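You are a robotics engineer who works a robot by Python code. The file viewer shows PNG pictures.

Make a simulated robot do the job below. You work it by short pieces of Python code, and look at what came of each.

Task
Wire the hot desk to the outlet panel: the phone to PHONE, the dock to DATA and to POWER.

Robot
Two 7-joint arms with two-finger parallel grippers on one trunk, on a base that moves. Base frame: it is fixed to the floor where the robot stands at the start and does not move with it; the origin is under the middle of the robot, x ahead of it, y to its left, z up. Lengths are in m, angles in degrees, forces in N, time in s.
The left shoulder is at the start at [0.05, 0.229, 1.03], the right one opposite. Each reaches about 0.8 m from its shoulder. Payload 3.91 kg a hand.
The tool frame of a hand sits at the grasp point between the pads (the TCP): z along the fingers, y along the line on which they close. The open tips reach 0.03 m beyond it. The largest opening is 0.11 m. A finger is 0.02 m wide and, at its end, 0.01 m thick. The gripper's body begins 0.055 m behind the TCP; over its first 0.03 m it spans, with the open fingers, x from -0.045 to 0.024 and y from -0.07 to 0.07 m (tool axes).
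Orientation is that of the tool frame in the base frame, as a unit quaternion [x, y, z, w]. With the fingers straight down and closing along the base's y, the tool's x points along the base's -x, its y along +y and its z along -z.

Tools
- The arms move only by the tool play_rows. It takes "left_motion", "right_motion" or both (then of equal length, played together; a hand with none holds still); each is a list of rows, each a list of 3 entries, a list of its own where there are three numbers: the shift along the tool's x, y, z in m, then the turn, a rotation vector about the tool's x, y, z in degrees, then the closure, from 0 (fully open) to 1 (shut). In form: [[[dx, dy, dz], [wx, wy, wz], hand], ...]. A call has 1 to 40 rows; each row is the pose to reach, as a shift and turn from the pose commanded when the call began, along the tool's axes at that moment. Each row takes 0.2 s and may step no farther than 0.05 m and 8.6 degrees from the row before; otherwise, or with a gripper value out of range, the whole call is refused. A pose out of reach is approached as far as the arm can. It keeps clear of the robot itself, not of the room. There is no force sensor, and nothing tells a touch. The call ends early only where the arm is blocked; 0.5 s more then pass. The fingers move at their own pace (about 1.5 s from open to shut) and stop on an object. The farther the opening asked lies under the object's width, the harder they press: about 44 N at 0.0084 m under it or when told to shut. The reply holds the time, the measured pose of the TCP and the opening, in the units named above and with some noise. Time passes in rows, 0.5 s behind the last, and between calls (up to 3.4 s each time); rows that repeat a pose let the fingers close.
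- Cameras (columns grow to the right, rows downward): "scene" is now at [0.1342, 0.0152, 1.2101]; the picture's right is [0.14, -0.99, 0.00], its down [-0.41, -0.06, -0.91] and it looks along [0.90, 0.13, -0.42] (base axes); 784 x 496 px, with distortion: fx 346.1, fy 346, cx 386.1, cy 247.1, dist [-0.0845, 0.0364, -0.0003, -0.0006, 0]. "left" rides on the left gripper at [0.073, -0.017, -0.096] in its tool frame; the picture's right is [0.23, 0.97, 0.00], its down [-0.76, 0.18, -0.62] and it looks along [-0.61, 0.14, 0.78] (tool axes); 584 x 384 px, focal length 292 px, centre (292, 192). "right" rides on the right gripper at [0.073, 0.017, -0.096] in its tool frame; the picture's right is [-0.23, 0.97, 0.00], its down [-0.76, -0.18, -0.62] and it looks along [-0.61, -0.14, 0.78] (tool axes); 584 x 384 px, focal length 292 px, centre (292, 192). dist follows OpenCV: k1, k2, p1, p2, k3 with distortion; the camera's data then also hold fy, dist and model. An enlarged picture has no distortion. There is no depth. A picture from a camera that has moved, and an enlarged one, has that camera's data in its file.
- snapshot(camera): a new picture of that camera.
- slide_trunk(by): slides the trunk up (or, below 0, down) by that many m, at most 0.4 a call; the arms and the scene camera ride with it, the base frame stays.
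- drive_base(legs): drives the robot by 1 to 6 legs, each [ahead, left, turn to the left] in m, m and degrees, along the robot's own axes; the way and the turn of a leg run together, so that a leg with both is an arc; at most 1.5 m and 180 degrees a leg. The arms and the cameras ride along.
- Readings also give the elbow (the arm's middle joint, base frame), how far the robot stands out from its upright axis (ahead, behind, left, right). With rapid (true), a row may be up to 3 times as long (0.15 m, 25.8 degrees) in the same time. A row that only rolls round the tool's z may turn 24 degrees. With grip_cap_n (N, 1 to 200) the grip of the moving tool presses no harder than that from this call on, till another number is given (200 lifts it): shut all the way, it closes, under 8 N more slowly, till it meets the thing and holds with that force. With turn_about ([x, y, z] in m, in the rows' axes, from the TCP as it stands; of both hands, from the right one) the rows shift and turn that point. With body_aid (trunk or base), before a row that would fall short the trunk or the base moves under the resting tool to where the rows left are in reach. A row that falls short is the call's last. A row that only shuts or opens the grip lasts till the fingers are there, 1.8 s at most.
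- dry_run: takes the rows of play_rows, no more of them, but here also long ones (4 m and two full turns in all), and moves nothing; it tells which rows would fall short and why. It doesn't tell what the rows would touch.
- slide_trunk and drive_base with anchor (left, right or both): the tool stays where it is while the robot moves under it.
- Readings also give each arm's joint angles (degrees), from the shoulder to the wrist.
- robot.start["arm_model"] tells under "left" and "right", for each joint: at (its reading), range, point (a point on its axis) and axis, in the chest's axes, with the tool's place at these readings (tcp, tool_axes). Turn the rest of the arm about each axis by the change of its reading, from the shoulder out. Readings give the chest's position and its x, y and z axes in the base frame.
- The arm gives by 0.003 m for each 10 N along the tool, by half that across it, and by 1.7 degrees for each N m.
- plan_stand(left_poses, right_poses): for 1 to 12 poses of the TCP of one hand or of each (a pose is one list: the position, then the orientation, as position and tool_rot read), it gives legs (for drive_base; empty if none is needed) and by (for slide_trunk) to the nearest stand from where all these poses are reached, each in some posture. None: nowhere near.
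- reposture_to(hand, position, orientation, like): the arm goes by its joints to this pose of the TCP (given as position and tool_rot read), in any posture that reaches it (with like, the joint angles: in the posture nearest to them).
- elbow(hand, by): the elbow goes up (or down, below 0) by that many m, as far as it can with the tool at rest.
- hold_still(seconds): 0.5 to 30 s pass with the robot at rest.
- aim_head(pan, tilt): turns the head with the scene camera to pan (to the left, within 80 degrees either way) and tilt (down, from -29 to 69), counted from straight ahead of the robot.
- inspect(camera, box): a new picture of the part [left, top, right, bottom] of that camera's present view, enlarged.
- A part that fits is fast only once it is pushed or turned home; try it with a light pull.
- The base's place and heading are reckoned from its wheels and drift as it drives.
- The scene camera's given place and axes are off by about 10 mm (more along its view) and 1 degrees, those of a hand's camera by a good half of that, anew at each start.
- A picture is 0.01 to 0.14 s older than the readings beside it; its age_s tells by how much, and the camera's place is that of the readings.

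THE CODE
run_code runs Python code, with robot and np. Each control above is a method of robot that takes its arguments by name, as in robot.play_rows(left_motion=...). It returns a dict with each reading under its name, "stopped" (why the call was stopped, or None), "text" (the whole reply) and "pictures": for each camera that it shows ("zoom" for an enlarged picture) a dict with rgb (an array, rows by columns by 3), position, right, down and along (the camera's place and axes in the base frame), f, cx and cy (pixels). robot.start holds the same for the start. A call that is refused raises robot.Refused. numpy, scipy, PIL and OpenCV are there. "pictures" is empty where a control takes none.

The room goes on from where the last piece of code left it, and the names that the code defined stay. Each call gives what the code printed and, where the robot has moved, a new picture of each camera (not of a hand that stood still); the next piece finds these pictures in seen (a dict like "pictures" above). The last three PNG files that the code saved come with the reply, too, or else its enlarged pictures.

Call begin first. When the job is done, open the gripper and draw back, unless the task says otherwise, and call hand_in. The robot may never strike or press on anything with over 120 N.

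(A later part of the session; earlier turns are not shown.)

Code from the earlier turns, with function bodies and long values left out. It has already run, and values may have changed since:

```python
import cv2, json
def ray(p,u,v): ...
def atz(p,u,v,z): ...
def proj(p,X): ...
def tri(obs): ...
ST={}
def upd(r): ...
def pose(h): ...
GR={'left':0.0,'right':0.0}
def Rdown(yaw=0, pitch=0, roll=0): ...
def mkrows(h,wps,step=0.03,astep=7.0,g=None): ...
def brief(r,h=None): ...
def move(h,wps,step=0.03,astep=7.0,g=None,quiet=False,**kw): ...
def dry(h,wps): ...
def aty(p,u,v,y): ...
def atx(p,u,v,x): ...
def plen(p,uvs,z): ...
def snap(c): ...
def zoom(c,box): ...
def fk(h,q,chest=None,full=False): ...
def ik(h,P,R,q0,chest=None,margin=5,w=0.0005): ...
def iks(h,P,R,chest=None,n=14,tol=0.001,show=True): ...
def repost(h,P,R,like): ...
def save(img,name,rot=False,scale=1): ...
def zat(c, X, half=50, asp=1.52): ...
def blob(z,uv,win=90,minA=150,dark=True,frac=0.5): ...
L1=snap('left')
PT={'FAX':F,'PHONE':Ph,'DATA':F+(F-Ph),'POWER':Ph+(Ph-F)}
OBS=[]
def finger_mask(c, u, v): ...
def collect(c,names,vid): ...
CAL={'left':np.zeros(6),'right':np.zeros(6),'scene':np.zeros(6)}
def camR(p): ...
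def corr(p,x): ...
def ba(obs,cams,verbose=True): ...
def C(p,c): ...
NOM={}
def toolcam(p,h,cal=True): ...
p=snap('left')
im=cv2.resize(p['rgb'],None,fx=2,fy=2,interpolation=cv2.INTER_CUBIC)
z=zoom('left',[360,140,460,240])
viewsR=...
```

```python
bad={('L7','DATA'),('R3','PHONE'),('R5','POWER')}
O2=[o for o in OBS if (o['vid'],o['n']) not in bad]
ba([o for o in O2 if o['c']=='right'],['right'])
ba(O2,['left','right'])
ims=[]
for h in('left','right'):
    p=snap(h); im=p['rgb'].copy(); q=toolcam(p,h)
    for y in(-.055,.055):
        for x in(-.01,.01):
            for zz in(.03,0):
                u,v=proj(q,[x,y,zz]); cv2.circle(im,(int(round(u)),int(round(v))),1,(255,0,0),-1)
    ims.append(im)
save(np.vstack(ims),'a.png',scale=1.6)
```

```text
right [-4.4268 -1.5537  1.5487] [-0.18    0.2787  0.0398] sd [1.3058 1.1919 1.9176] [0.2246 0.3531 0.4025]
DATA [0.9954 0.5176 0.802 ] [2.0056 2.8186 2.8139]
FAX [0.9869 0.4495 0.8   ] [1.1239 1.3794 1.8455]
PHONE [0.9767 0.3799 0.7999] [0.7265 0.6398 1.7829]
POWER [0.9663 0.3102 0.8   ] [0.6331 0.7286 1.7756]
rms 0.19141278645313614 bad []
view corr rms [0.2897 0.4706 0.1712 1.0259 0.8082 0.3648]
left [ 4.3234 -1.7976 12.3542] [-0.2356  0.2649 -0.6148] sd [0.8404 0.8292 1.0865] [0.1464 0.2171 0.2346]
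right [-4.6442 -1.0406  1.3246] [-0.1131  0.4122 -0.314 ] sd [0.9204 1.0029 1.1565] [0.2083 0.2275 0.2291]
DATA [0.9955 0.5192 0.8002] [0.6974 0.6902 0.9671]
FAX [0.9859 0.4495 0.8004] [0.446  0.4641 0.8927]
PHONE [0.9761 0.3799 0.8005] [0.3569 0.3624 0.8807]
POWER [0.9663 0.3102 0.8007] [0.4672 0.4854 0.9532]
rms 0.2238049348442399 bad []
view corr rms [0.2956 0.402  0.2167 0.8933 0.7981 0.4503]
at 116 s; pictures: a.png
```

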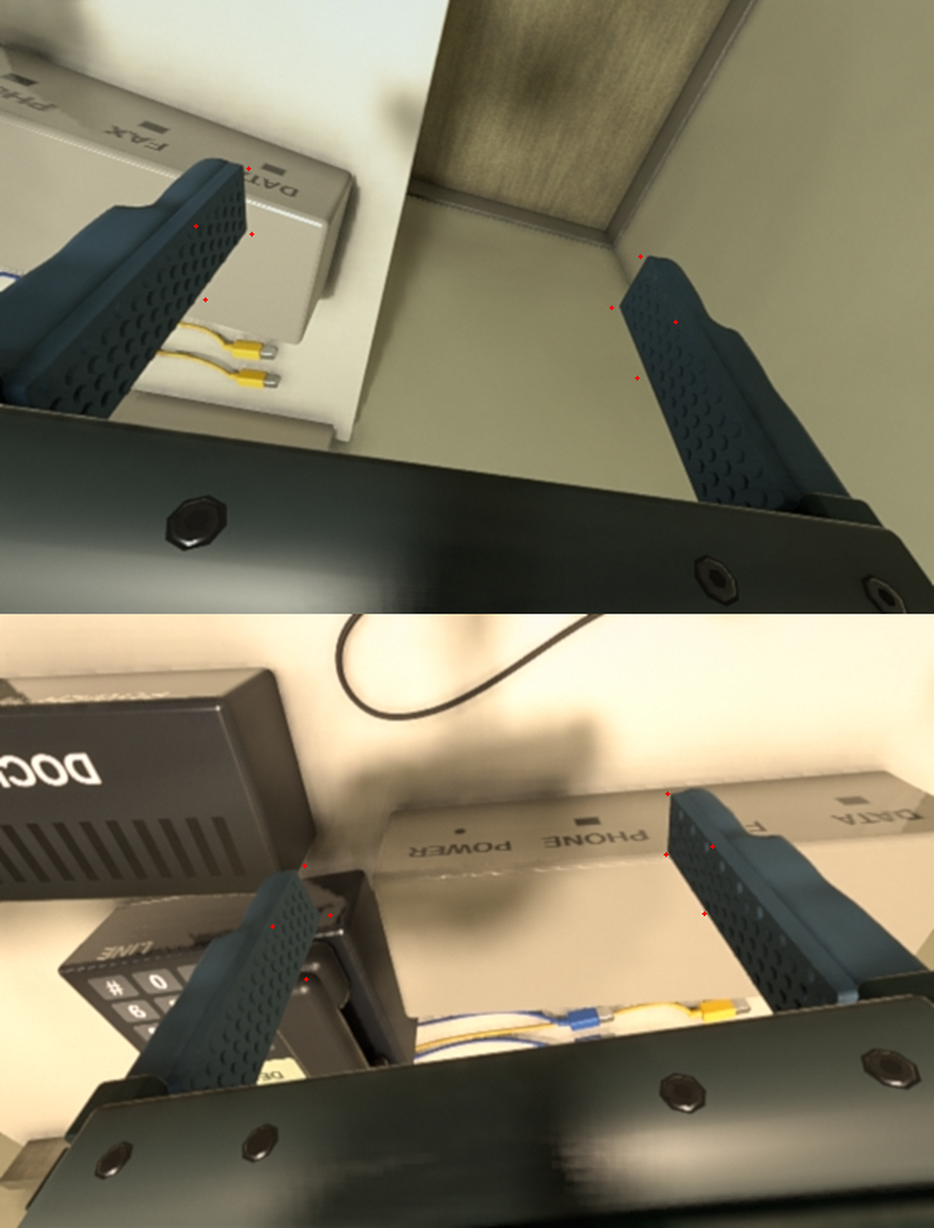

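```python
def setnom(h,s):
    r_=np.array([0.2257*s,0.9742,0]); a_=np.array([-0.6077,0.1407*s,0.7816]); a_/=np.linalg.norm(a_); r_-=a_*(r_@a_); r_/=np.linalg.norm(r_)
    NOM[h]=(np.array([0.0734,-0.017*s,-0.096]),np.array([r_,np.cross(a_,r_),a_]).T)
setnom('left',1);setnom('right',-1)
def onplane(p,u,v,P0,n):
    o,d=ray(p,u,v); return o+d*((P0-o)@n)/(d@n)
hp=np.radians(-7.95); nP=np.array([np.cos(hp),np.sin(hp),0]); tP=np.array([-np.sin(hp),np.cos(hp),0])
for n in ['DATA','FAX','PHONE','POWER']:
    out=[]
    for o in O2:
        if o['n']==n and o['A']>900:
            z=C(o['z'],o['c']); X=np.array([onplane(z,*uv,PT[n],nP) for uv in o['cont']]); a=X@tP; out.append((np.ptp(a)*1000,np.ptp(X[:,2])*1000))
    print(n,np.median(out,axis=0))
r=move('right',[([0.92,0.2,0.95],Rdown(0)),([0.90,0.09,0.90],Rdown(-3,-5))])
RA=C(snap('right'),'right'); save(RA,'a.png',scale=2)
r=move('right',[([0.97,0.06,0.90],Rdown(70,-10))])
RB=C(snap('right'),'right'); save(RB,'b.png',scale=2)
r=move('right',[([0.90,0.0,0.93],Rdown(20,0)),([0.80,0.10,0.89],Rdown(-10,-5))])
RC=C(snap('right'),'right'); save(RC,'c.png',scale=2)
```

```text
DATA [12.9278  8.8332]
FAX [12.9122  8.7891]
PHONE [12.9001  8.778 ]
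POWER [6.3841 6.2541]
right [0.9043, 0.0917, 0.8995] [0.025, 0.999, 0.002, -0.043] w 0.11 q [101.6, 35.2, -111.5, 116.1, 97.3, -73.3, 79.9] el [0.8434, -0.1868, 1.1778]
t 118.1 stopped None base [0.5352, 0.2088, -0.4] chest [0.5341, 0.2075, 1.131]
right [0.9653, 0.06, 0.9006] [-0.571, 0.816, -0.051, -0.074] w 0.11 q [99.2, 31.4, -110.8, 102.4, 94.4, -83.1, -1.3] el [0.8556, -0.1654, 1.1739]
t 121.0 stopped None base [0.5352, 0.2088, -0.4] chest [0.5348, 0.2066, 1.136]
right [0.8026, 0.0973, 0.8872] [0.087, 0.995, 0.002, -0.044] w 0.11 q [98.6, 36.3, -112.1, 135.3, 87.8, -71.8, 107.1] el [0.8434, -0.1911, 1.1682]
t 124.0 stopped None base [0.5352, 0.2088, -0.4] chest [0.5345, 0.2073, 1.1345]
at 124 s; pictures: scene, right, a.png, b.png, c.png
```

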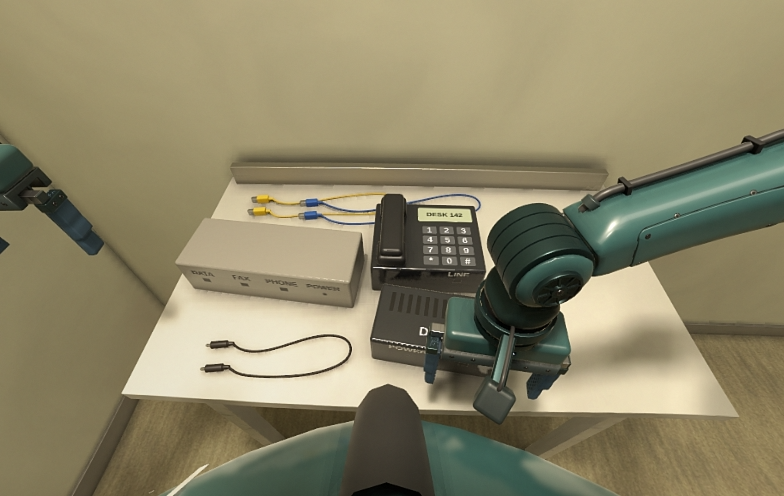

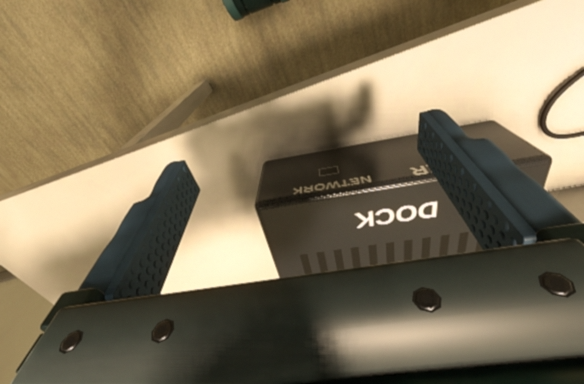

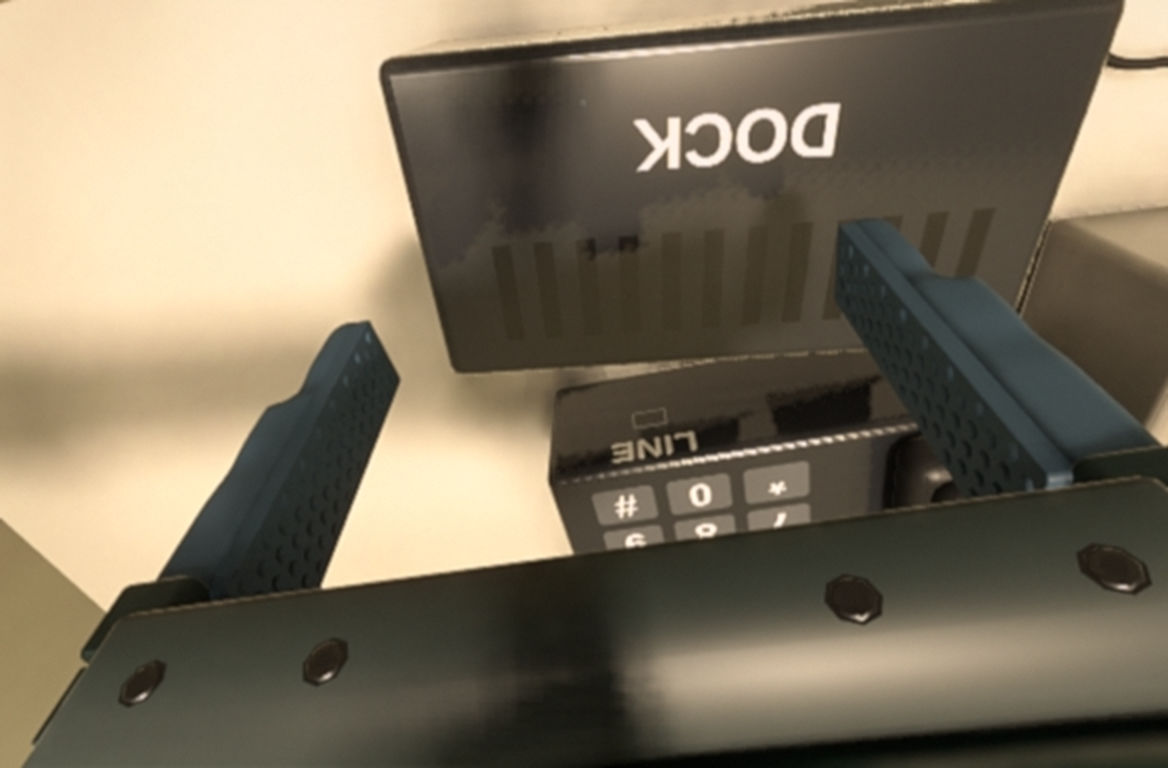

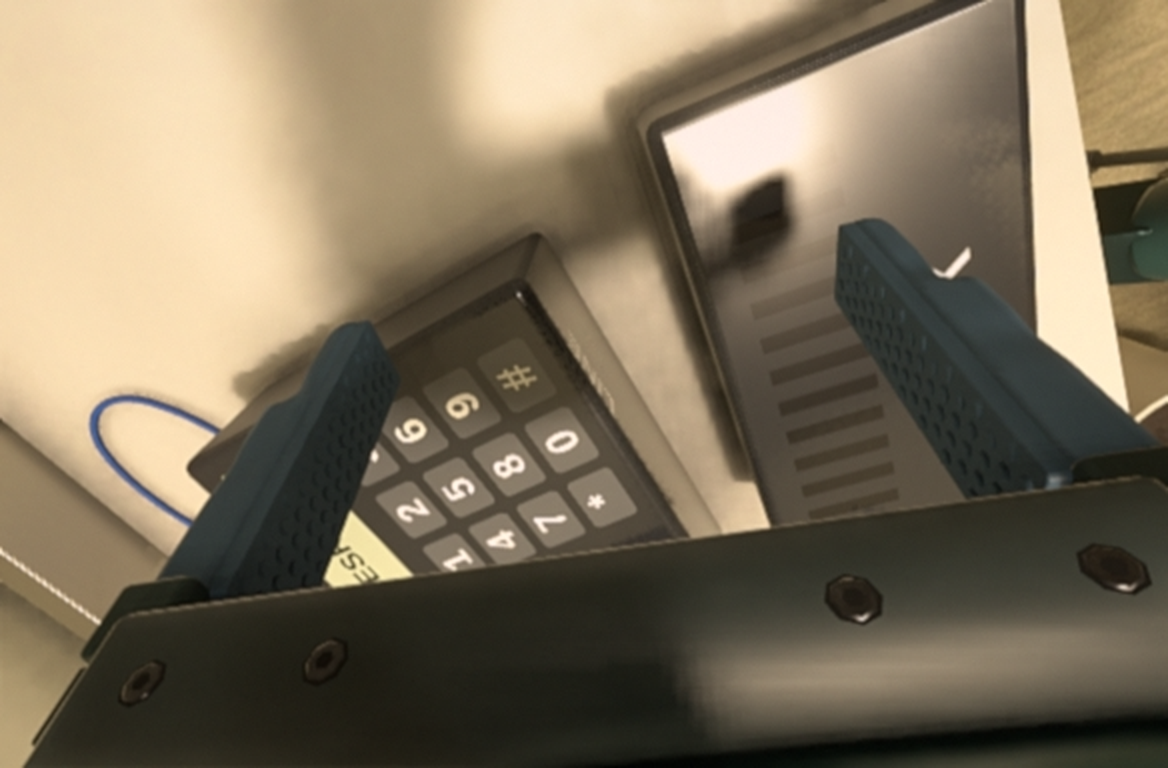

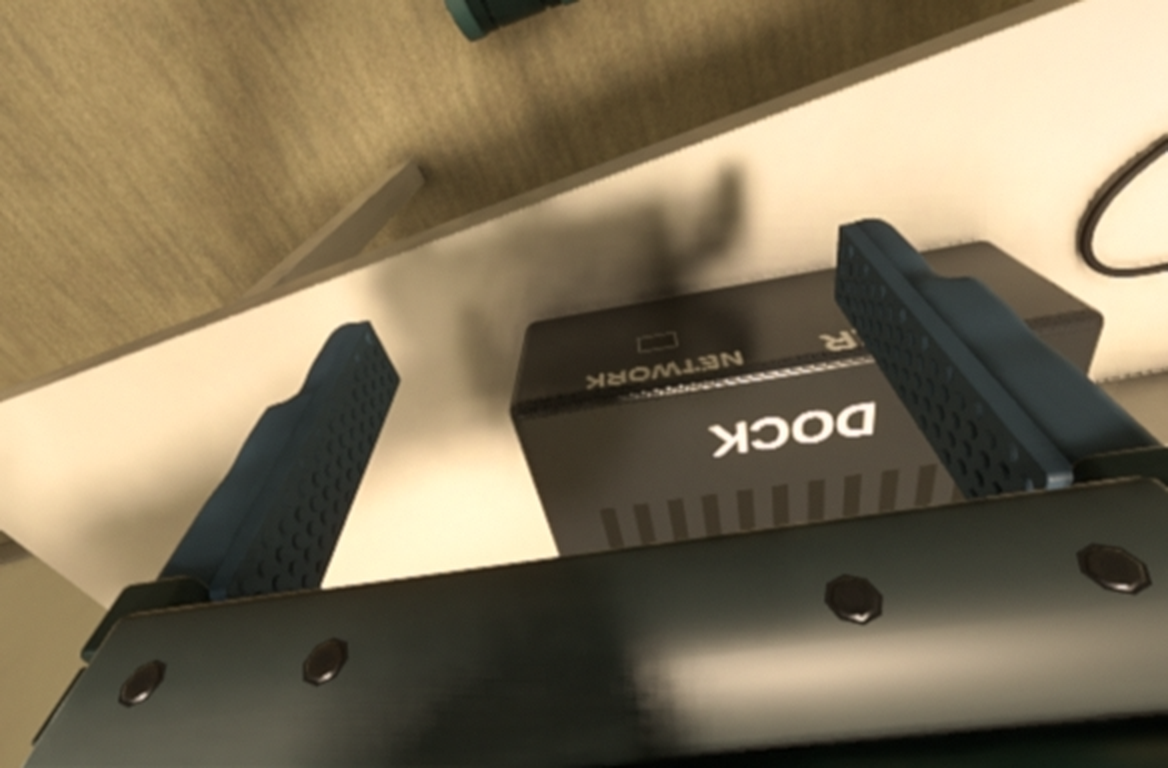

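```python
H=lambda u,v:((u-0.5)/2,(v-0.5)/2)
print('#',tri([(RA,*H(626,505)),(RB,*H(517,377))]),'*',tri([(RA,*H(777,487)),(RB,*H(596,502))]))
print('D corner',tri([(RA,*H(841,103)),(RC,*H(876,402))]),'K',tri([(RA,*H(636,170)),(RC,*H(712,457))]))
print('phone bottom corner',tri([(RA,*H(556,392)),(RB,*H(541,233))]))
print('dock back top corner',tri([(RA,*H(453,372)),(RB,*H(648,130))]))
print('panel bottom',[onplane(C(L1,'left'),*uv,PT['FAX'],nP) for uv in[(200,110),(330,138)]])
for h in (0.835,):
    print('dock top',[atz(RA,*H(*uv),h) for uv in [(381,68),(453,373),(860,352),(1122,5)]],[atz(RC,*H(*uv),h) for uv in [(512,410),(1103,318)]])
    print('phone top',[atz(RA,*H(*uv),h) for uv in [(551,484),(910,427)]],[atz(RB,*H(*uv),h) for uv in [(523,281),(689,535),(188,468)]])
print('dock bottom',[atz(RC,*H(*uv),0.765) for uv in [(530,324),(987,241)]])
print('table edge',[atz(RC,*H(*uv),0.765) for uv in [(0,401),(1080,0)]])
```

```text
# (array([1.0119, 0.0755, 0.8276]), [2.4737753079300092e-05, 2.473775307924034e-05]) * (array([1.0176, 0.1366, 0.8275]), [0.00015353573794963887, 0.00015353573794969137])
D corner (array([0.8793, 0.1646, 0.829 ]), [0.00024157664600343636, 0.00024157664600336258]) K (array([0.8816, 0.1083, 0.8301]), [0.0003564285118377311, 0.0003564285118376502])
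phone bottom corner (array([0.9907, 0.0482, 0.765 ]), [9.548876672218603e-05, 9.548876672209759e-05])
dock back top corner (array([0.9342, 0.0308, 0.8255]), [0.0005312832880009641, 0.0005312832880009921])
panel bottom [array([0.9729, 0.3562, 0.7615]), array([0.9866, 0.4546, 0.7587])]
dock top [array([0.8394, 0.0522, 0.835 ]), array([0.929 , 0.0345, 0.835 ]), array([0.9556, 0.1666, 0.835 ]), array([0.8737, 0.227 , 0.835 ])] [array([0.8338, 0.0535, 0.835 ]), array([0.8675, 0.2264, 0.835 ])]
phone top [array([0.9862, 0.0515, 0.835 ]), array([0.9921, 0.1833, 0.835 ])] [array([0.9877, 0.0468, 0.835 ]), array([0.9921, 0.1636, 0.835 ]), array([1.1367, 0.0398, 0.835 ])]
dock bottom [array([0.8384, 0.0502, 0.765 ]), array([0.8723, 0.2313, 0.765 ])]
table edge [array([ 0.7805, -0.2046,  0.765 ]), array([0.7997, 0.2606, 0.765 ])]
at 124 s; pictures: none, as the robot has not moved
```

```python
ZT=0.764
dc=np.array([0.902,0.1317,0.829])
r=move('right',[([0.84,0.10,0.92],Rdown(10)),(dc+[0,0,0.06],Rdown(79.4))])
RD=C(snap('right'),'right'); save(RD,'a.png',scale=2)
```

```text
right [0.9009, 0.1332, 0.8904] [-0.64, 0.768, 0.003, 0.002] w 0.11 q [97.5, 28.0, -109.0, 115.9, 89.4, -73.0, 7.1] el [0.8638, -0.1522, 1.1662]
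t 127.1 stopped None base [0.5352, 0.2088, -0.4] chest [0.535, 0.2082, 1.1364]
at 127 s; pictures: scene, right, a.png
```

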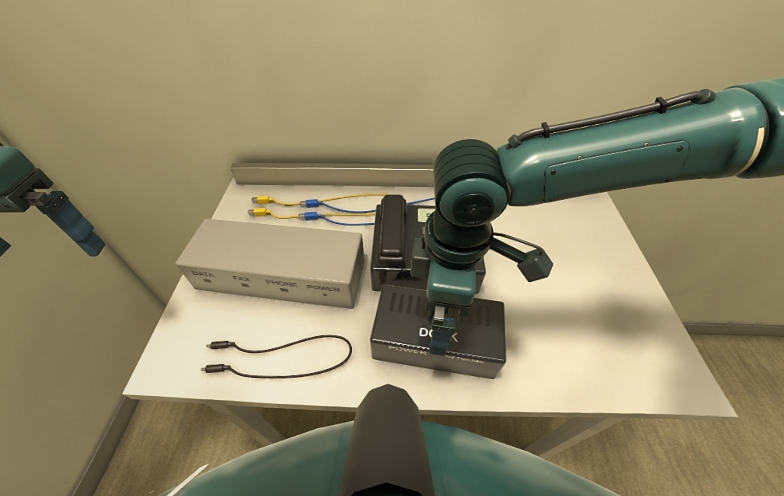

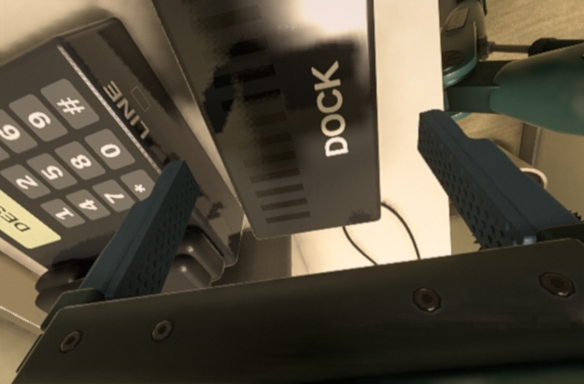

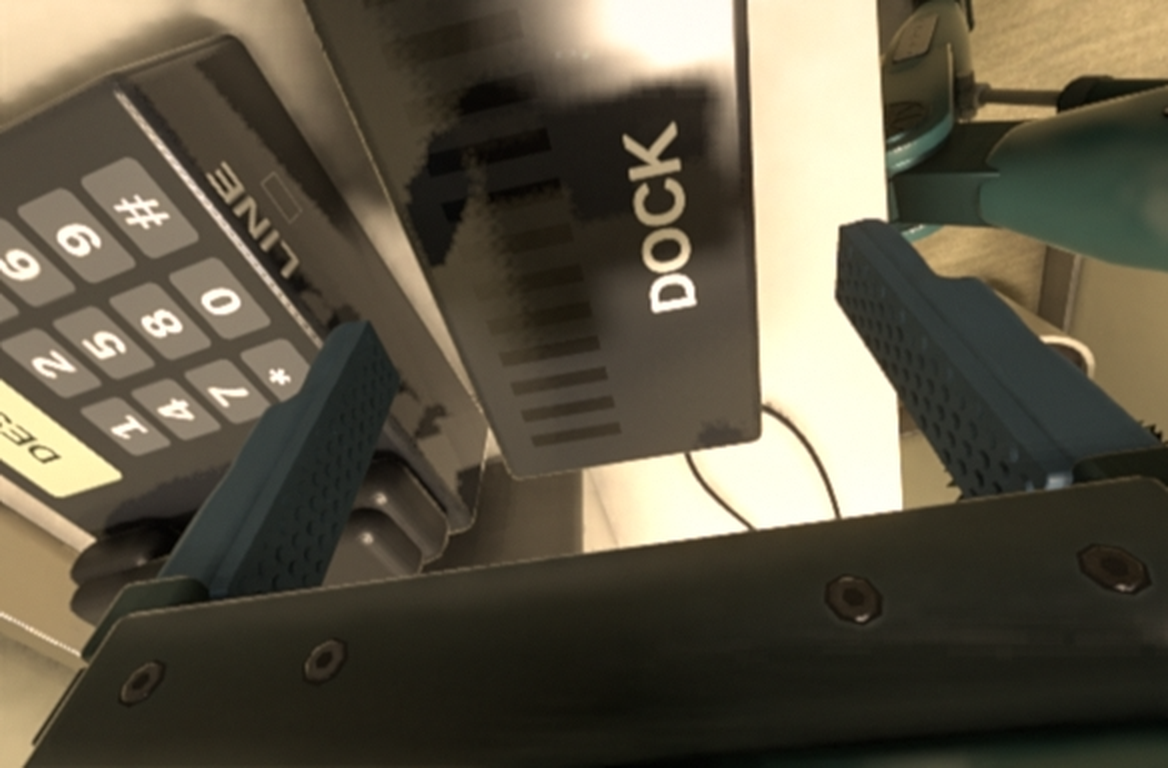

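```python
P,R=pose('right')
for uv in [(305,0),(512,472),(747,0),(761,436)]:
    X=atz(RD,*H(*uv),0.827); print(X,R.inv().apply(X-P))
print('LINE',tri([(RD,*H(282,196)),(RA,*H(649,418))]))
```

```text
[0.9373 0.0534 0.827 ] [ 0.0724 -0.0503  0.0628]
[0.9666 0.2104 0.827 ] [-0.0873 -0.0508  0.0639]
[0.8454 0.0926 0.827 ] [0.0504 0.0471 0.0631]
[0.8721 0.2298 0.827 ] [-0.0894  0.0456  0.0641]
LINE (array([0.9914, 0.0915, 0.7989]), [0.0005218443046392275, 0.0005218443046388491])
at 127 s; pictures: none, as the robot has not moved
```

```python
def relrows(h,d=(0,0,0),w=(0,0,0),step=0.02,astep=5,g=None,world=False,n=None,hold=0):
    d=np.array(d,float); w=np.array(w,float)
    if world:
        R=pose(h)[1]; d=R.inv().apply(d); w=R.inv().apply(w)
    if n is None: n=int(max(1,np.ceil(np.linalg.norm(d)/step),np.ceil(np.linalg.norm(w)/astep)))
    gg=GR[h] if g is None else g
    rows=[[(d*i/n).tolist(),(w*i/n).tolist(),gg] for i in range(1,n+1)]
    return rows+[rows[-1]]*hold
def rel(h,d=(0,0,0),w=(0,0,0),step=0.02,astep=5,g=None,world=False,n=None,hold=0,quiet=False,**kw):
    rows=relrows(h,d,w,step,astep,g,world,n,hold)
    if g is not None: GR[h]=g
    r=upd(robot.play_rows(**{h+'_motion':rows},**kw))
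    if not quiet or r['stopped']: brief(r,h)
    return r
def grip(h,g,cap=None,hold=3):
    kw={} if cap is None else {'grip_cap_n':cap}
    return rel(h,g=g,hold=hold,**kw)
r=rel('right',[0,-0.002,0])
r=rel('right',[0,0,0.066],step=0.012)
r=grip('right',1.0,cap=25,hold=5)
```

```text
right [0.9019, 0.1348, 0.8899] [-0.638, 0.77, 0.003, 0.001] w 0.11 q [97.5, 28.2, -109.0, 115.8, 89.3, -72.9, 7.0] el [0.8646, -0.1507, 1.1675]
t 127.4 stopped None base [0.5352, 0.2088, -0.4] chest [0.535, 0.2082, 1.1364]
right [0.9026, 0.134, 0.8242] [-0.638, 0.77, 0.003, 0.001] w 0.11 q [91.7, 25.4, -115.3, 111.8, 82.0, -66.4, 8.1] el [0.8731, -0.1401, 1.139]
t 129.1 stopped None base [0.5352, 0.2088, -0.4] chest [0.5341, 0.2064, 1.1351]
right [0.9032, 0.1333, 0.8243] [-0.638, 0.77, 0.003, 0.001] w 0.0998 q [91.7, 25.4, -115.2, 111.7, 81.9, -66.5, 8.1] el [0.8731, -0.1401, 1.139]
t 130.8 stopped None base [0.5352, 0.2088, -0.4] chest [0.5343, 0.2064, 1.1351]
at 131 s; pictures: scene, right
```

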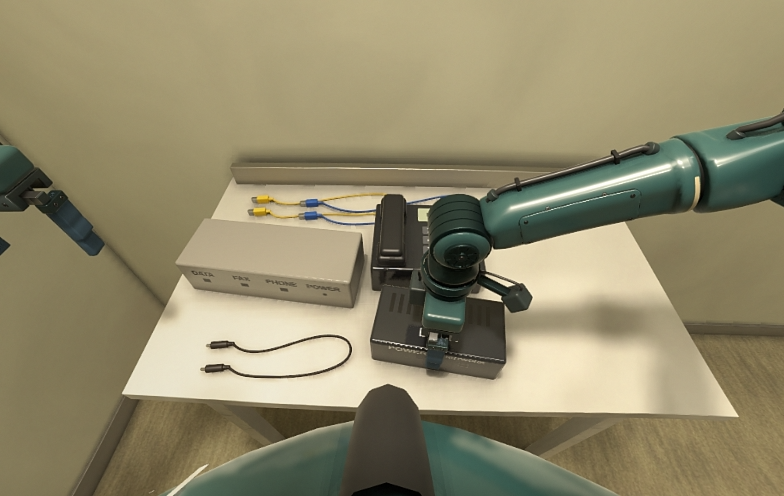

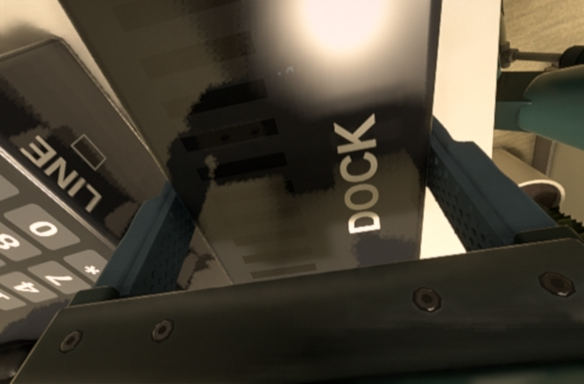

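```python
za=zoom('scene',[360,270,520,390])
r=rel('right',[0,0.0025,-0.001],hold=3)
zb=zoom('scene',[360,270,520,390])
def shift(a,b,box):
    x0,y0,x1,y1=box
    ga=cv2.cvtColor(a['rgb'],cv2.COLOR_RGB2GRAY).astype(np.float32); gb=cv2.cvtColor(b['rgb'],cv2.COLOR_RGB2GRAY).astype(np.float32)
    m=25; X0,Y0=max(0,x0-m),max(0,y0-m)
    res=cv2.matchTemplate(gb[Y0:y1+m,X0:x1+m],ga[y0:y1,x0:x1],cv2.TM_CCOEFF_NORMED)
    _,mx,_,(i,j)=cv2.minMaxLoc(res)
    def sp(a,b,c): return 0.5*(a-c)/(a-2*b+c)
    dx=sp(*res[j,i-1:i+2]) if 0<i<res.shape[1]-1 else 0; dy=sp(*res[j-1:j+2,i]) if 0<j<res.shape[0]-1 else 0
    return np.array([X0+i+dx-x0,Y0+j+dy-y0]).round(2),round(mx,2)
print(za['rgb'].shape, shift(za,zb,[40,270,140,420]))
```

```text
right [0.8992, 0.1337, 0.8241] [-0.638, 0.77, 0.002, 0.002] w 0.0998 q [91.7, 25.6, -115.3, 112.6, 81.5, -66.5, 8.9] el [0.8723, -0.1377, 1.1343]
t 132.3 stopped None base [0.5352, 0.2088, -0.4] chest [0.5344, 0.2064, 1.135]
(501, 784, 3) (array([ 0.07, 11.03], dtype=float32), 1.0)
at 132 s; pictures: scene, right, 280_zoom.png, 282_zoom.png
```

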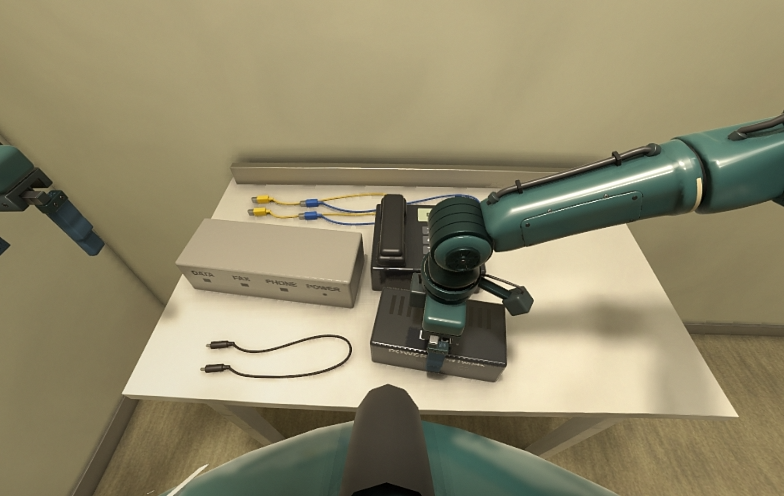

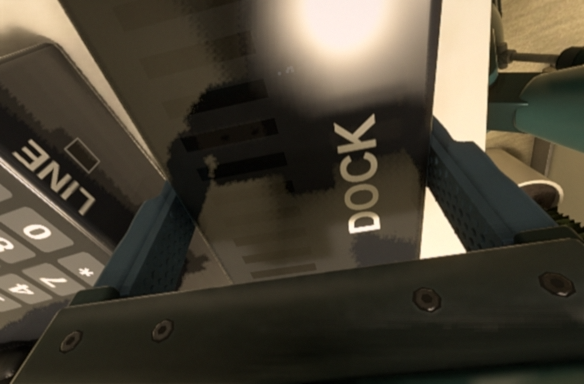

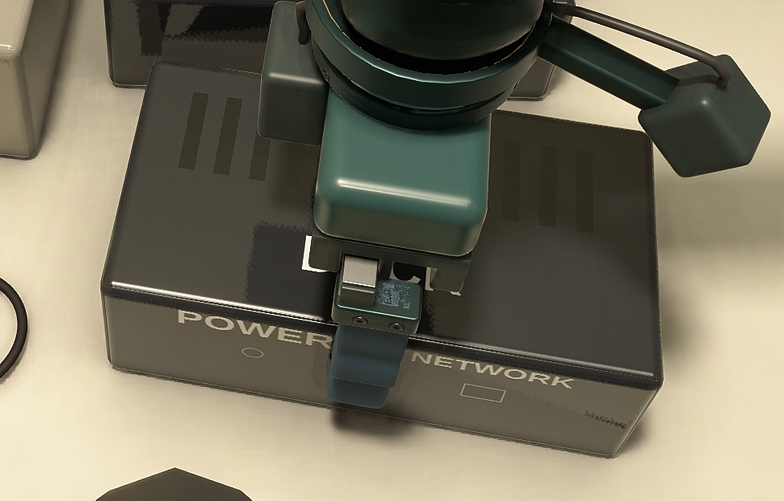

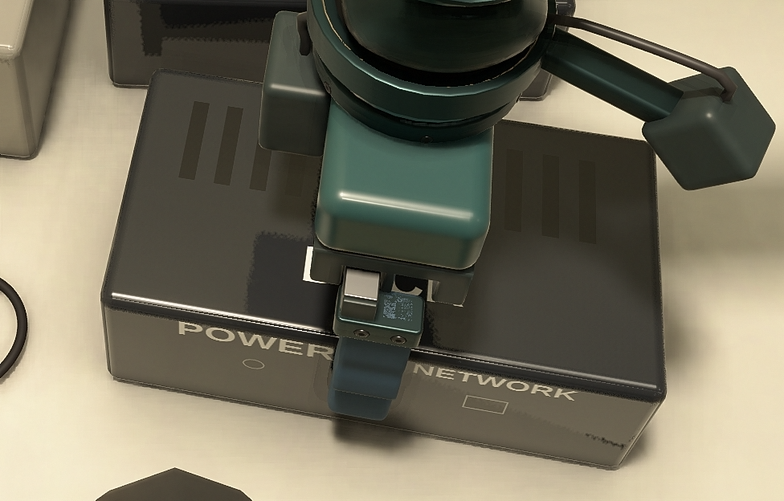

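```python
r=rel('right',[0,0,-0.005],step=0.002,hold=1)
r=rel('right',[0,0.029,0],step=0.005)
zb=zoom('scene',[360,290,520,410])
r=rel('right',[0,0,0.006],step=0.002,hold=2)
r=grip('right',0.0,hold=3)
r=rel('right',[0,0,-0.09],step=0.02)
```

```text
right [0.9008, 0.1345, 0.8273] [-0.638, 0.77, 0.003, 0.001] w 0.0998 q [92.0, 25.7, -115.0, 112.5, 82.0, -66.8, 8.6] el [0.8689, -0.1425, 1.1403]
t 133.2 stopped None base [0.5352, 0.2088, -0.4] chest [0.5346, 0.2063, 1.135]
right [0.8714, 0.1397, 0.8311] [-0.638, 0.77, 0.003, 0.001] w 0.0998 q [91.9, 25.3, -114.9, 117.9, 79.8, -67.7, 14.7] el [0.8705, -0.1376, 1.1386]
t 135.5 stopped None base [0.5352, 0.2088, -0.4] chest [0.5346, 0.2063, 1.1351]
right [0.8718, 0.1394, 0.8241] [-0.638, 0.77, 0.003, 0.001] w 0.0998 q [91.2, 25.1, -115.4, 117.6, 78.9, -67.3, 14.9] el [0.8706, -0.1386, 1.1356]
t 136.5 stopped None base [0.5352, 0.2088, -0.4] chest [0.5346, 0.2063, 1.1351]
right [0.8721, 0.1397, 0.8243] [-0.638, 0.77, 0.003, 0.001] w 0.11 q [91.1, 25.1, -115.3, 117.4, 79.0, -67.3, 14.8] el [0.8723, -0.1367, 1.1346]
t 137.9 stopped None base [0.5352, 0.2088, -0.4] chest [0.5341, 0.2064, 1.1351]
right [0.8722, 0.1397, 0.915] [-0.638, 0.77, 0.003, 0.001] w 0.11 q [101.7, 27.9, -107.3, 121.9, 92.8, -74.3, 12.5] el [0.8614, -0.1486, 1.1841]
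t 139.4 stopped None base [0.5352, 0.2088, -0.4] chest [0.5346, 0.2067, 1.1331]
at 139 s; pictures: scene, right, 286_zoom.png
```

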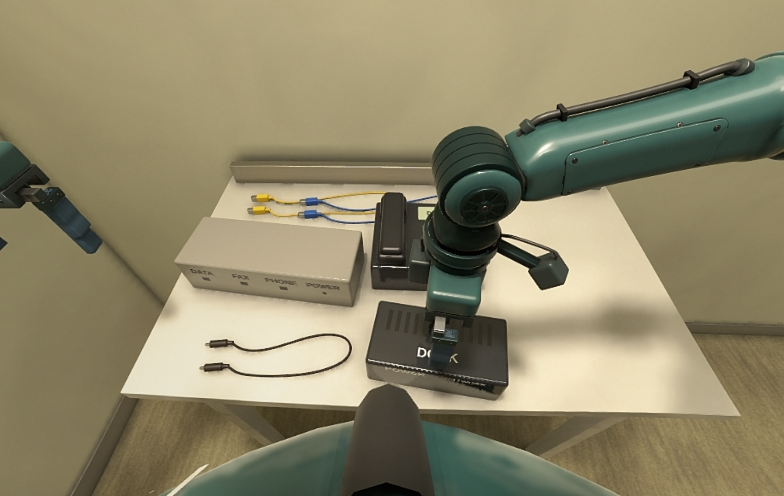

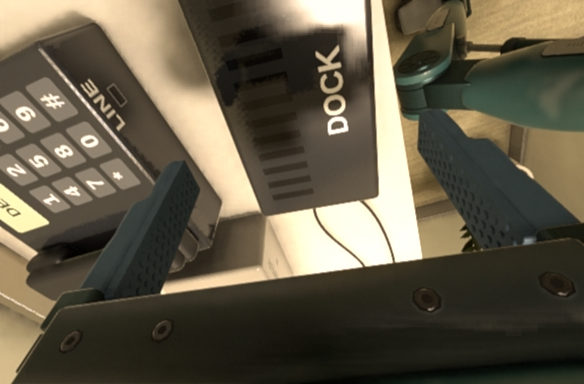

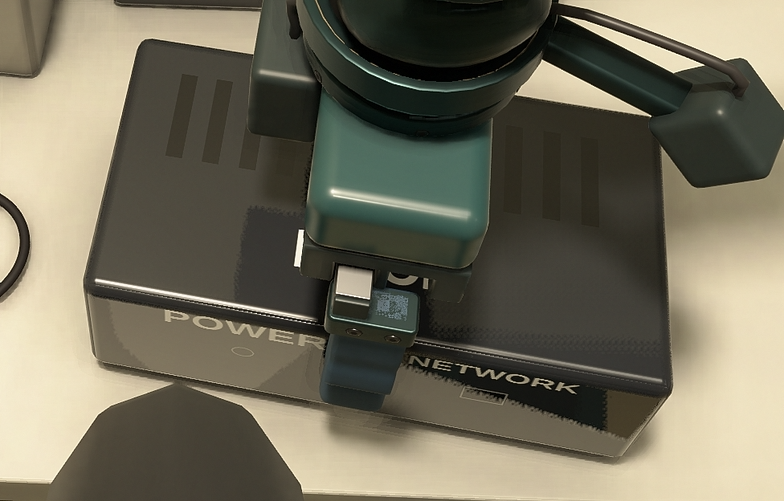

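```python
r=move('right',[([0.90,0.0,0.98],Rdown(70))],quiet=True)
for ch in ([0.535,0.207,1.135],[0.47,0.207,1.135],[0.45,0.207,1.135]):
  for P,R in (([0.848,0.47,0.795],Rdown(95)),([0.95,0.31,0.825],Rdown(-8)),([0.80,0.19,0.825],Rdown(-10)),([0.79,0.11,0.825],Rdown(-10))):
    q,e=ik('left',np.array(P),R,[70,55,-75,110,80,-90,100],ch);print(P,ch,q.round(),round(e,4))
r=upd(robot.drive_base(legs=[[-0.07,0,0]])); brief(r)
w=[([0.87,0.52,0.92],Rdown(45)),([0.868,0.475,0.86],Rdown(95))]
dry('left',w)
```

```text
[0.848, 0.47, 0.795] [0.535, 0.207, 1.135] [ 36.  66. -62. 128.  60. -84. 153.] 0.0
[0.95, 0.31, 0.825] [0.535, 0.207, 1.135] [ 78.  33. -97. 105.  76. -79.  66.] 0.0
[0.8, 0.19, 0.825] [0.535, 0.207, 1.135] [  79.   10. -105.  118.   72.  -81.  101.] 0.0
[0.79, 0.11, 0.825] [0.535, 0.207, 1.135] [  76.   -4. -102.  105.   73.  -83.  102.] 0.0
[0.848, 0.47, 0.795] [0.47, 0.207, 1.135] [ 49.  60. -71. 115.  65. -83. 148.] 0.0
[0.95, 0.31, 0.825] [0.47, 0.207, 1.135] [ 78.  28. -95.  89.  79. -79.  55.] 0.0
[0.8, 0.19, 0.825] [0.47, 0.207, 1.135] [ 76.  13. -99. 108.  73. -83.  87.] 0.0
[0.79, 0.11, 0.825] [0.47, 0.207, 1.135] [  77.   -2. -100.   95.   76.  -82.   90.] 0.0
[0.848, 0.47, 0.795] [0.45, 0.207, 1.135] [ 52.  58. -72. 111.  67. -83. 146.] 0.0
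[0.95, 0.31, 0.825] [0.45, 0.207, 1.135] [ 78.  26. -94.  83.  80. -80.  51.] 0.0
[0.8, 0.19, 0.825] [0.45, 0.207, 1.135] [  79.   13. -101.  104.   76.  -80.   84.] 0.0
[0.79, 0.11, 0.825] [0.45, 0.207, 1.135] [ 77.  -2. -99.  92.  77. -82.  86.] 0.0
left [0.8491, 0.6212, 1.0007] [-0.002, 1.0, -0.001, -0.001] w 0.11 q [81.4, 81.8, -70.1, 109.0, 92.7, -101.1, 27.7] el [0.5819, 0.7403, 1.1324]
right [0.8289, 0.0009, 0.9785] [-0.576, 0.818, -0.002, 0.002] w 0.11 q [110.3, 55.5, -105.7, 125.0, 99.8, -84.5, -2.9] el [0.6921, -0.2683, 1.1937]
t 142.3 stopped None base [0.4649, 0.2089, -0.4] chest [0.4644, 0.2073, 1.1334]
every row is in reach
at 142 s; pictures: scene, right, left
```

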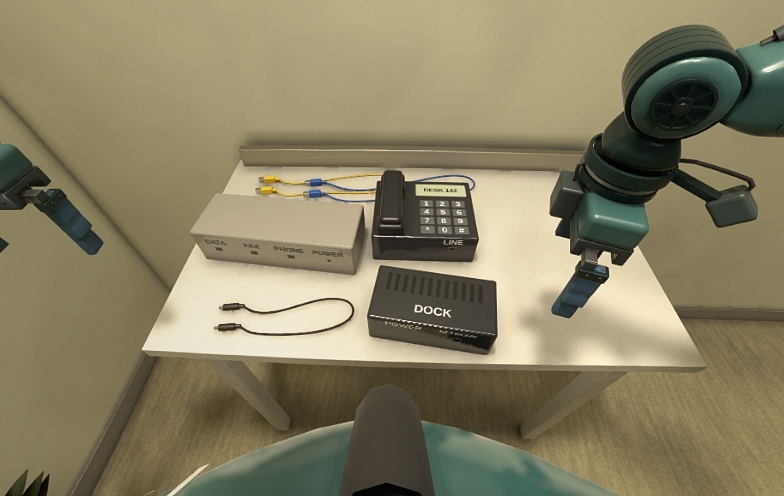

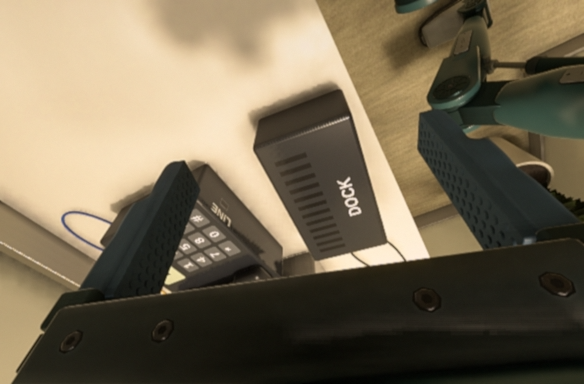

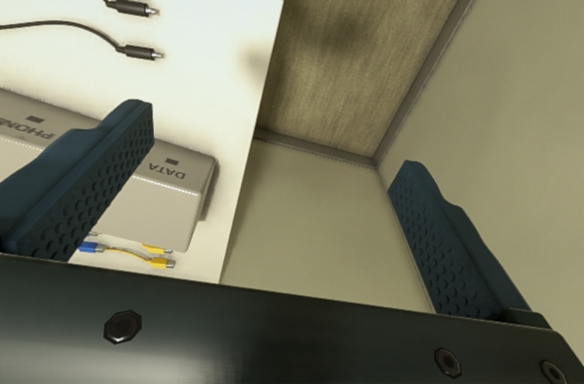

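```python
r=move('left',[([0.87,0.50,0.90],Rdown(0)),([0.875,0.485,0.85],Rdown(0))],quiet=True)
KA=C(zat('left',[0.868,0.48,0.77],95),'left'); save(KA,'a.png',scale=2)
r=move('left',[([0.868,0.49,0.85],Rdown(95))])
KB=C(zat('left',[0.868,0.48,0.77],95),'left'); save(KB,'b.png',scale=2)
```

```text
left [0.8663, 0.4915, 0.8494] [0.736, -0.677, 0.001, -0.001] w 0.11 q [63.4, 63.6, -75.6, 113.5, 75.5, -85.8, 143.8] el [0.6546, 0.7042, 1.0642]
t 147.6 stopped None base [0.4645, 0.2089, -0.4] chest [0.4638, 0.2078, 1.1319]
at 148 s; pictures: scene, left, a.png, b.png
```

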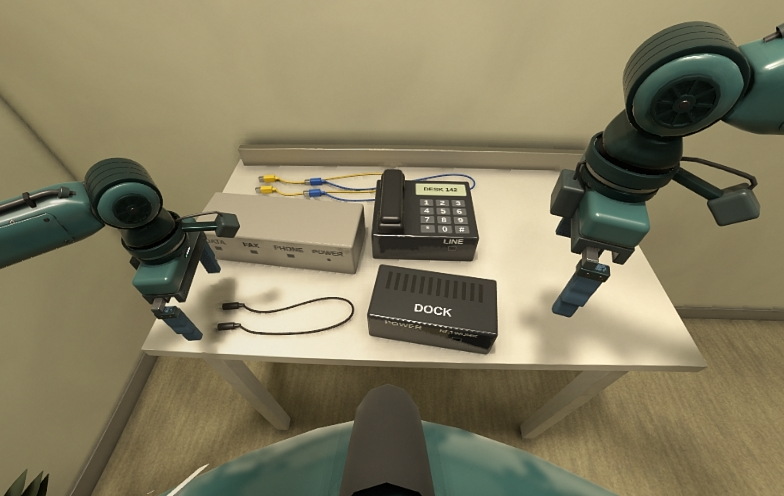

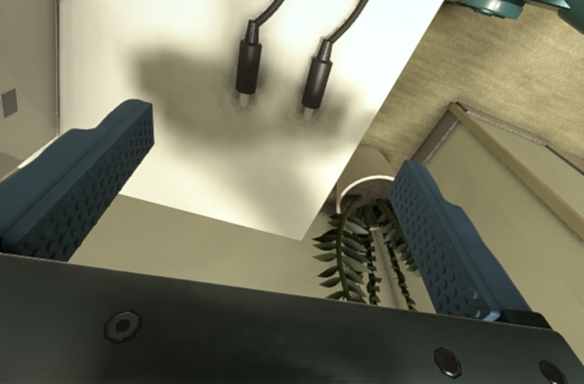

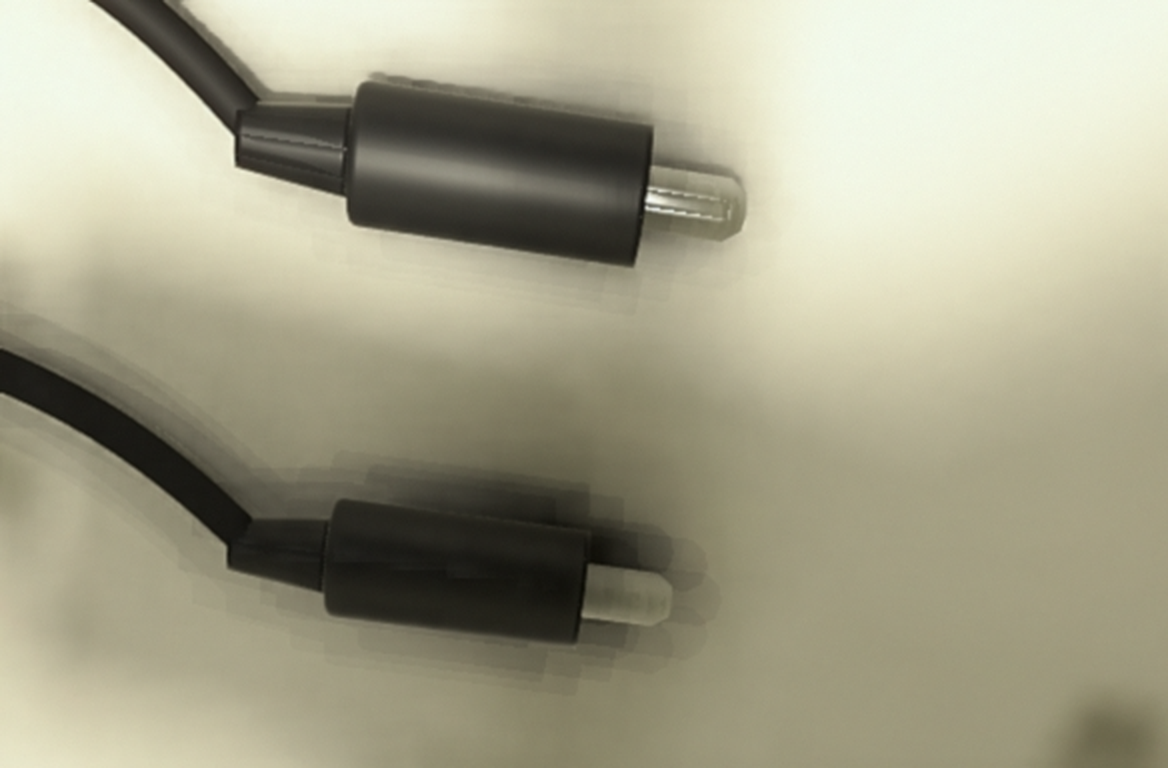

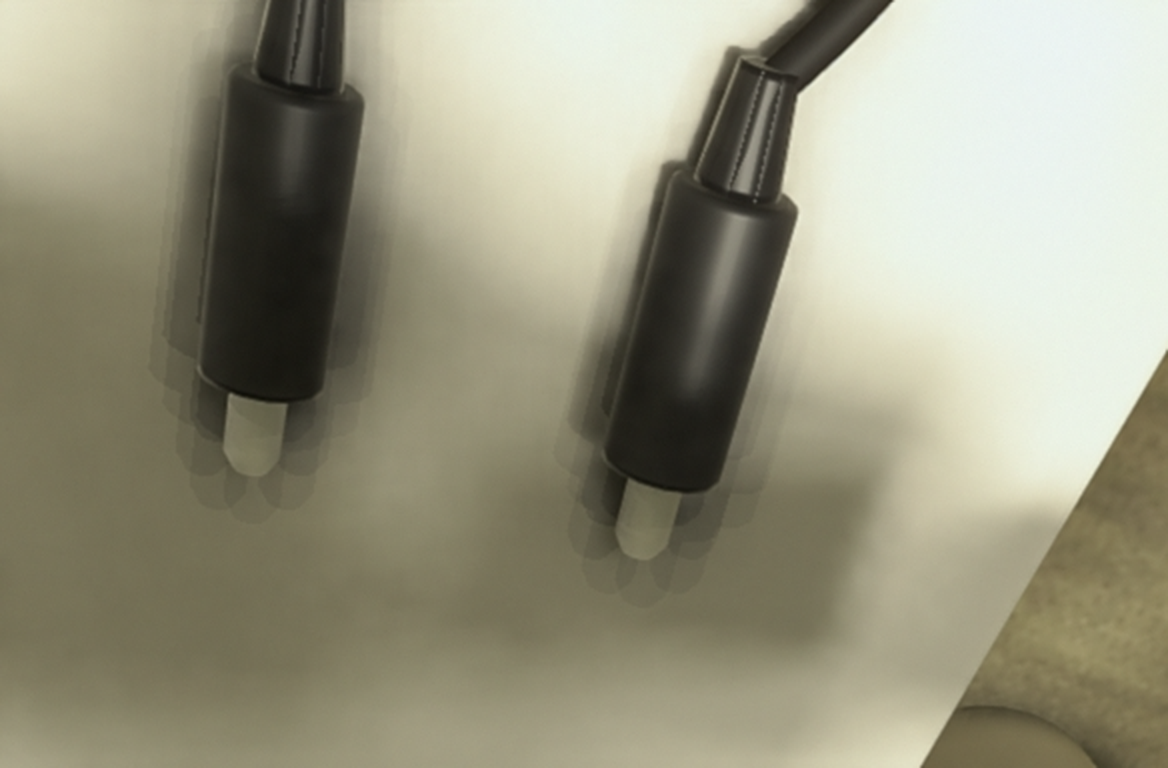

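```python
# body front centre / rear centre (mid of silhouette corners)
mid=lambda a,b:H((a[0]+b[0])/2,(a[1]+b[1])/2)
k2f,e1=tri([(KA,*mid((653,126),(635,266))),(KB,*mid((604,455),(719,482)))]); k2r,e2=tri([(KA,*mid((359,83),(349,220))),(KB,*mid((675,175),(798,206)))])
k1f,e3=tri([(KA,*mid((590,533),(577,643))),(KB,*mid((198,370),(323,390)))]); k1r,e4=tri([(KA,*mid((335,499),(326,611))),(KB,*mid((231,72),(363,97)))])
print(k2f,k2r,e1,e2); print(k1f,k1r,e3,e4)
for f,r_ in((k1f,k1r),(k2f,k2r)): d=f-r_; print(np.linalg.norm(d),np.degrees(np.arctan2(d[1],d[0])))
zc=(k1f[2]+k2f[2])/2
dist=np.dot(k2f-KA['position'],KA['along']); print('dia',141/2/KA['f']*dist,'pin dia',66/2/KA['f']*dist,'pin len',np.linalg.norm(atz(KA,*H(746,209),zc)-atz(KA,*H(644,196),zc)))
print(ST['left_position'])
```

```text
[0.8528 0.4867 0.769 ] [0.8554 0.461  0.7689] [0.000628862763668892, 0.0006288627636688213] [0.0006772989264522248, 0.0006772989264522934]
[0.8913 0.4905 0.769 ] [0.8938 0.4648 0.7694] [0.0006504302342434521, 0.0006504302342432688] [0.0007021696214055894, 0.0007021696214054955]
0.02576827398086419 95.62141769589002
0.025759345645253975 95.81760297829663
dia 0.012577430456198004 pin dia 0.005887307873113959 pin len 0.009199479184725691
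[0.8663, 0.4915, 0.8494]
at 148 s; pictures: none, as the robot has not moved
```

```python
ZT=0.763
def udir(deg): return np.array([np.cos(np.radians(deg)),np.sin(np.radians(deg)),0])
tgt=k1f-0.0155*udir(95.8); tgt[2]=ZT+0.0315
r=move('left',[(tgt+[0,0,0.02],Rdown(95.8))],g=0.72,step=0.015)
r=rel('left',hold=4)
def draw(z,pts,name,scale=2,col=(255,0,0)):
    im=cv2.resize(z['rgb'],None,fx=scale,fy=scale,interpolation=cv2.INTER_CUBIC)
    for X in pts:
        u,v=(proj(z,X)+0.5)*scale-0.5; cv2.drawMarker(im,(int(round(u)),int(round(v))),col,cv2.MARKER_CROSS,10,1)
    save(im,name)
P,R=pose('left'); print(P-tgt)
KC=C(zat('left',tgt+[0,0,-0.02],90),'left')
draw(KC,[k1f,k1r]+[P+R.apply([x,y,0.03]) for x in(-.01,.01) for y in(-.0154,.0154)],'a.png')
```

```text
left [0.8942, 0.474, 0.8148] [0.742, -0.67, -0.001, 0.001] w 0.0308 q [61.2, 56.4, -77.0, 105.2, 72.1, -83.5, 144.2] el [0.6832, 0.6836, 1.0448]
t 148.9 stopped None base [0.4645, 0.2089, -0.4] chest [0.4638, 0.2078, 1.1319]
left [0.894, 0.4742, 0.815] [0.742, -0.67, 0.0, -0.001] w 0.0308 q [61.2, 56.5, -77.0, 105.3, 72.0, -83.4, 144.2] el [0.6832, 0.6836, 1.0448]
t 149.9 stopped None base [0.4645, 0.2089, -0.4] chest [0.4638, 0.2078, 1.1319]
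[ 0.0011 -0.0008  0.0205]
at 150 s; pictures: scene, left, a.png
```

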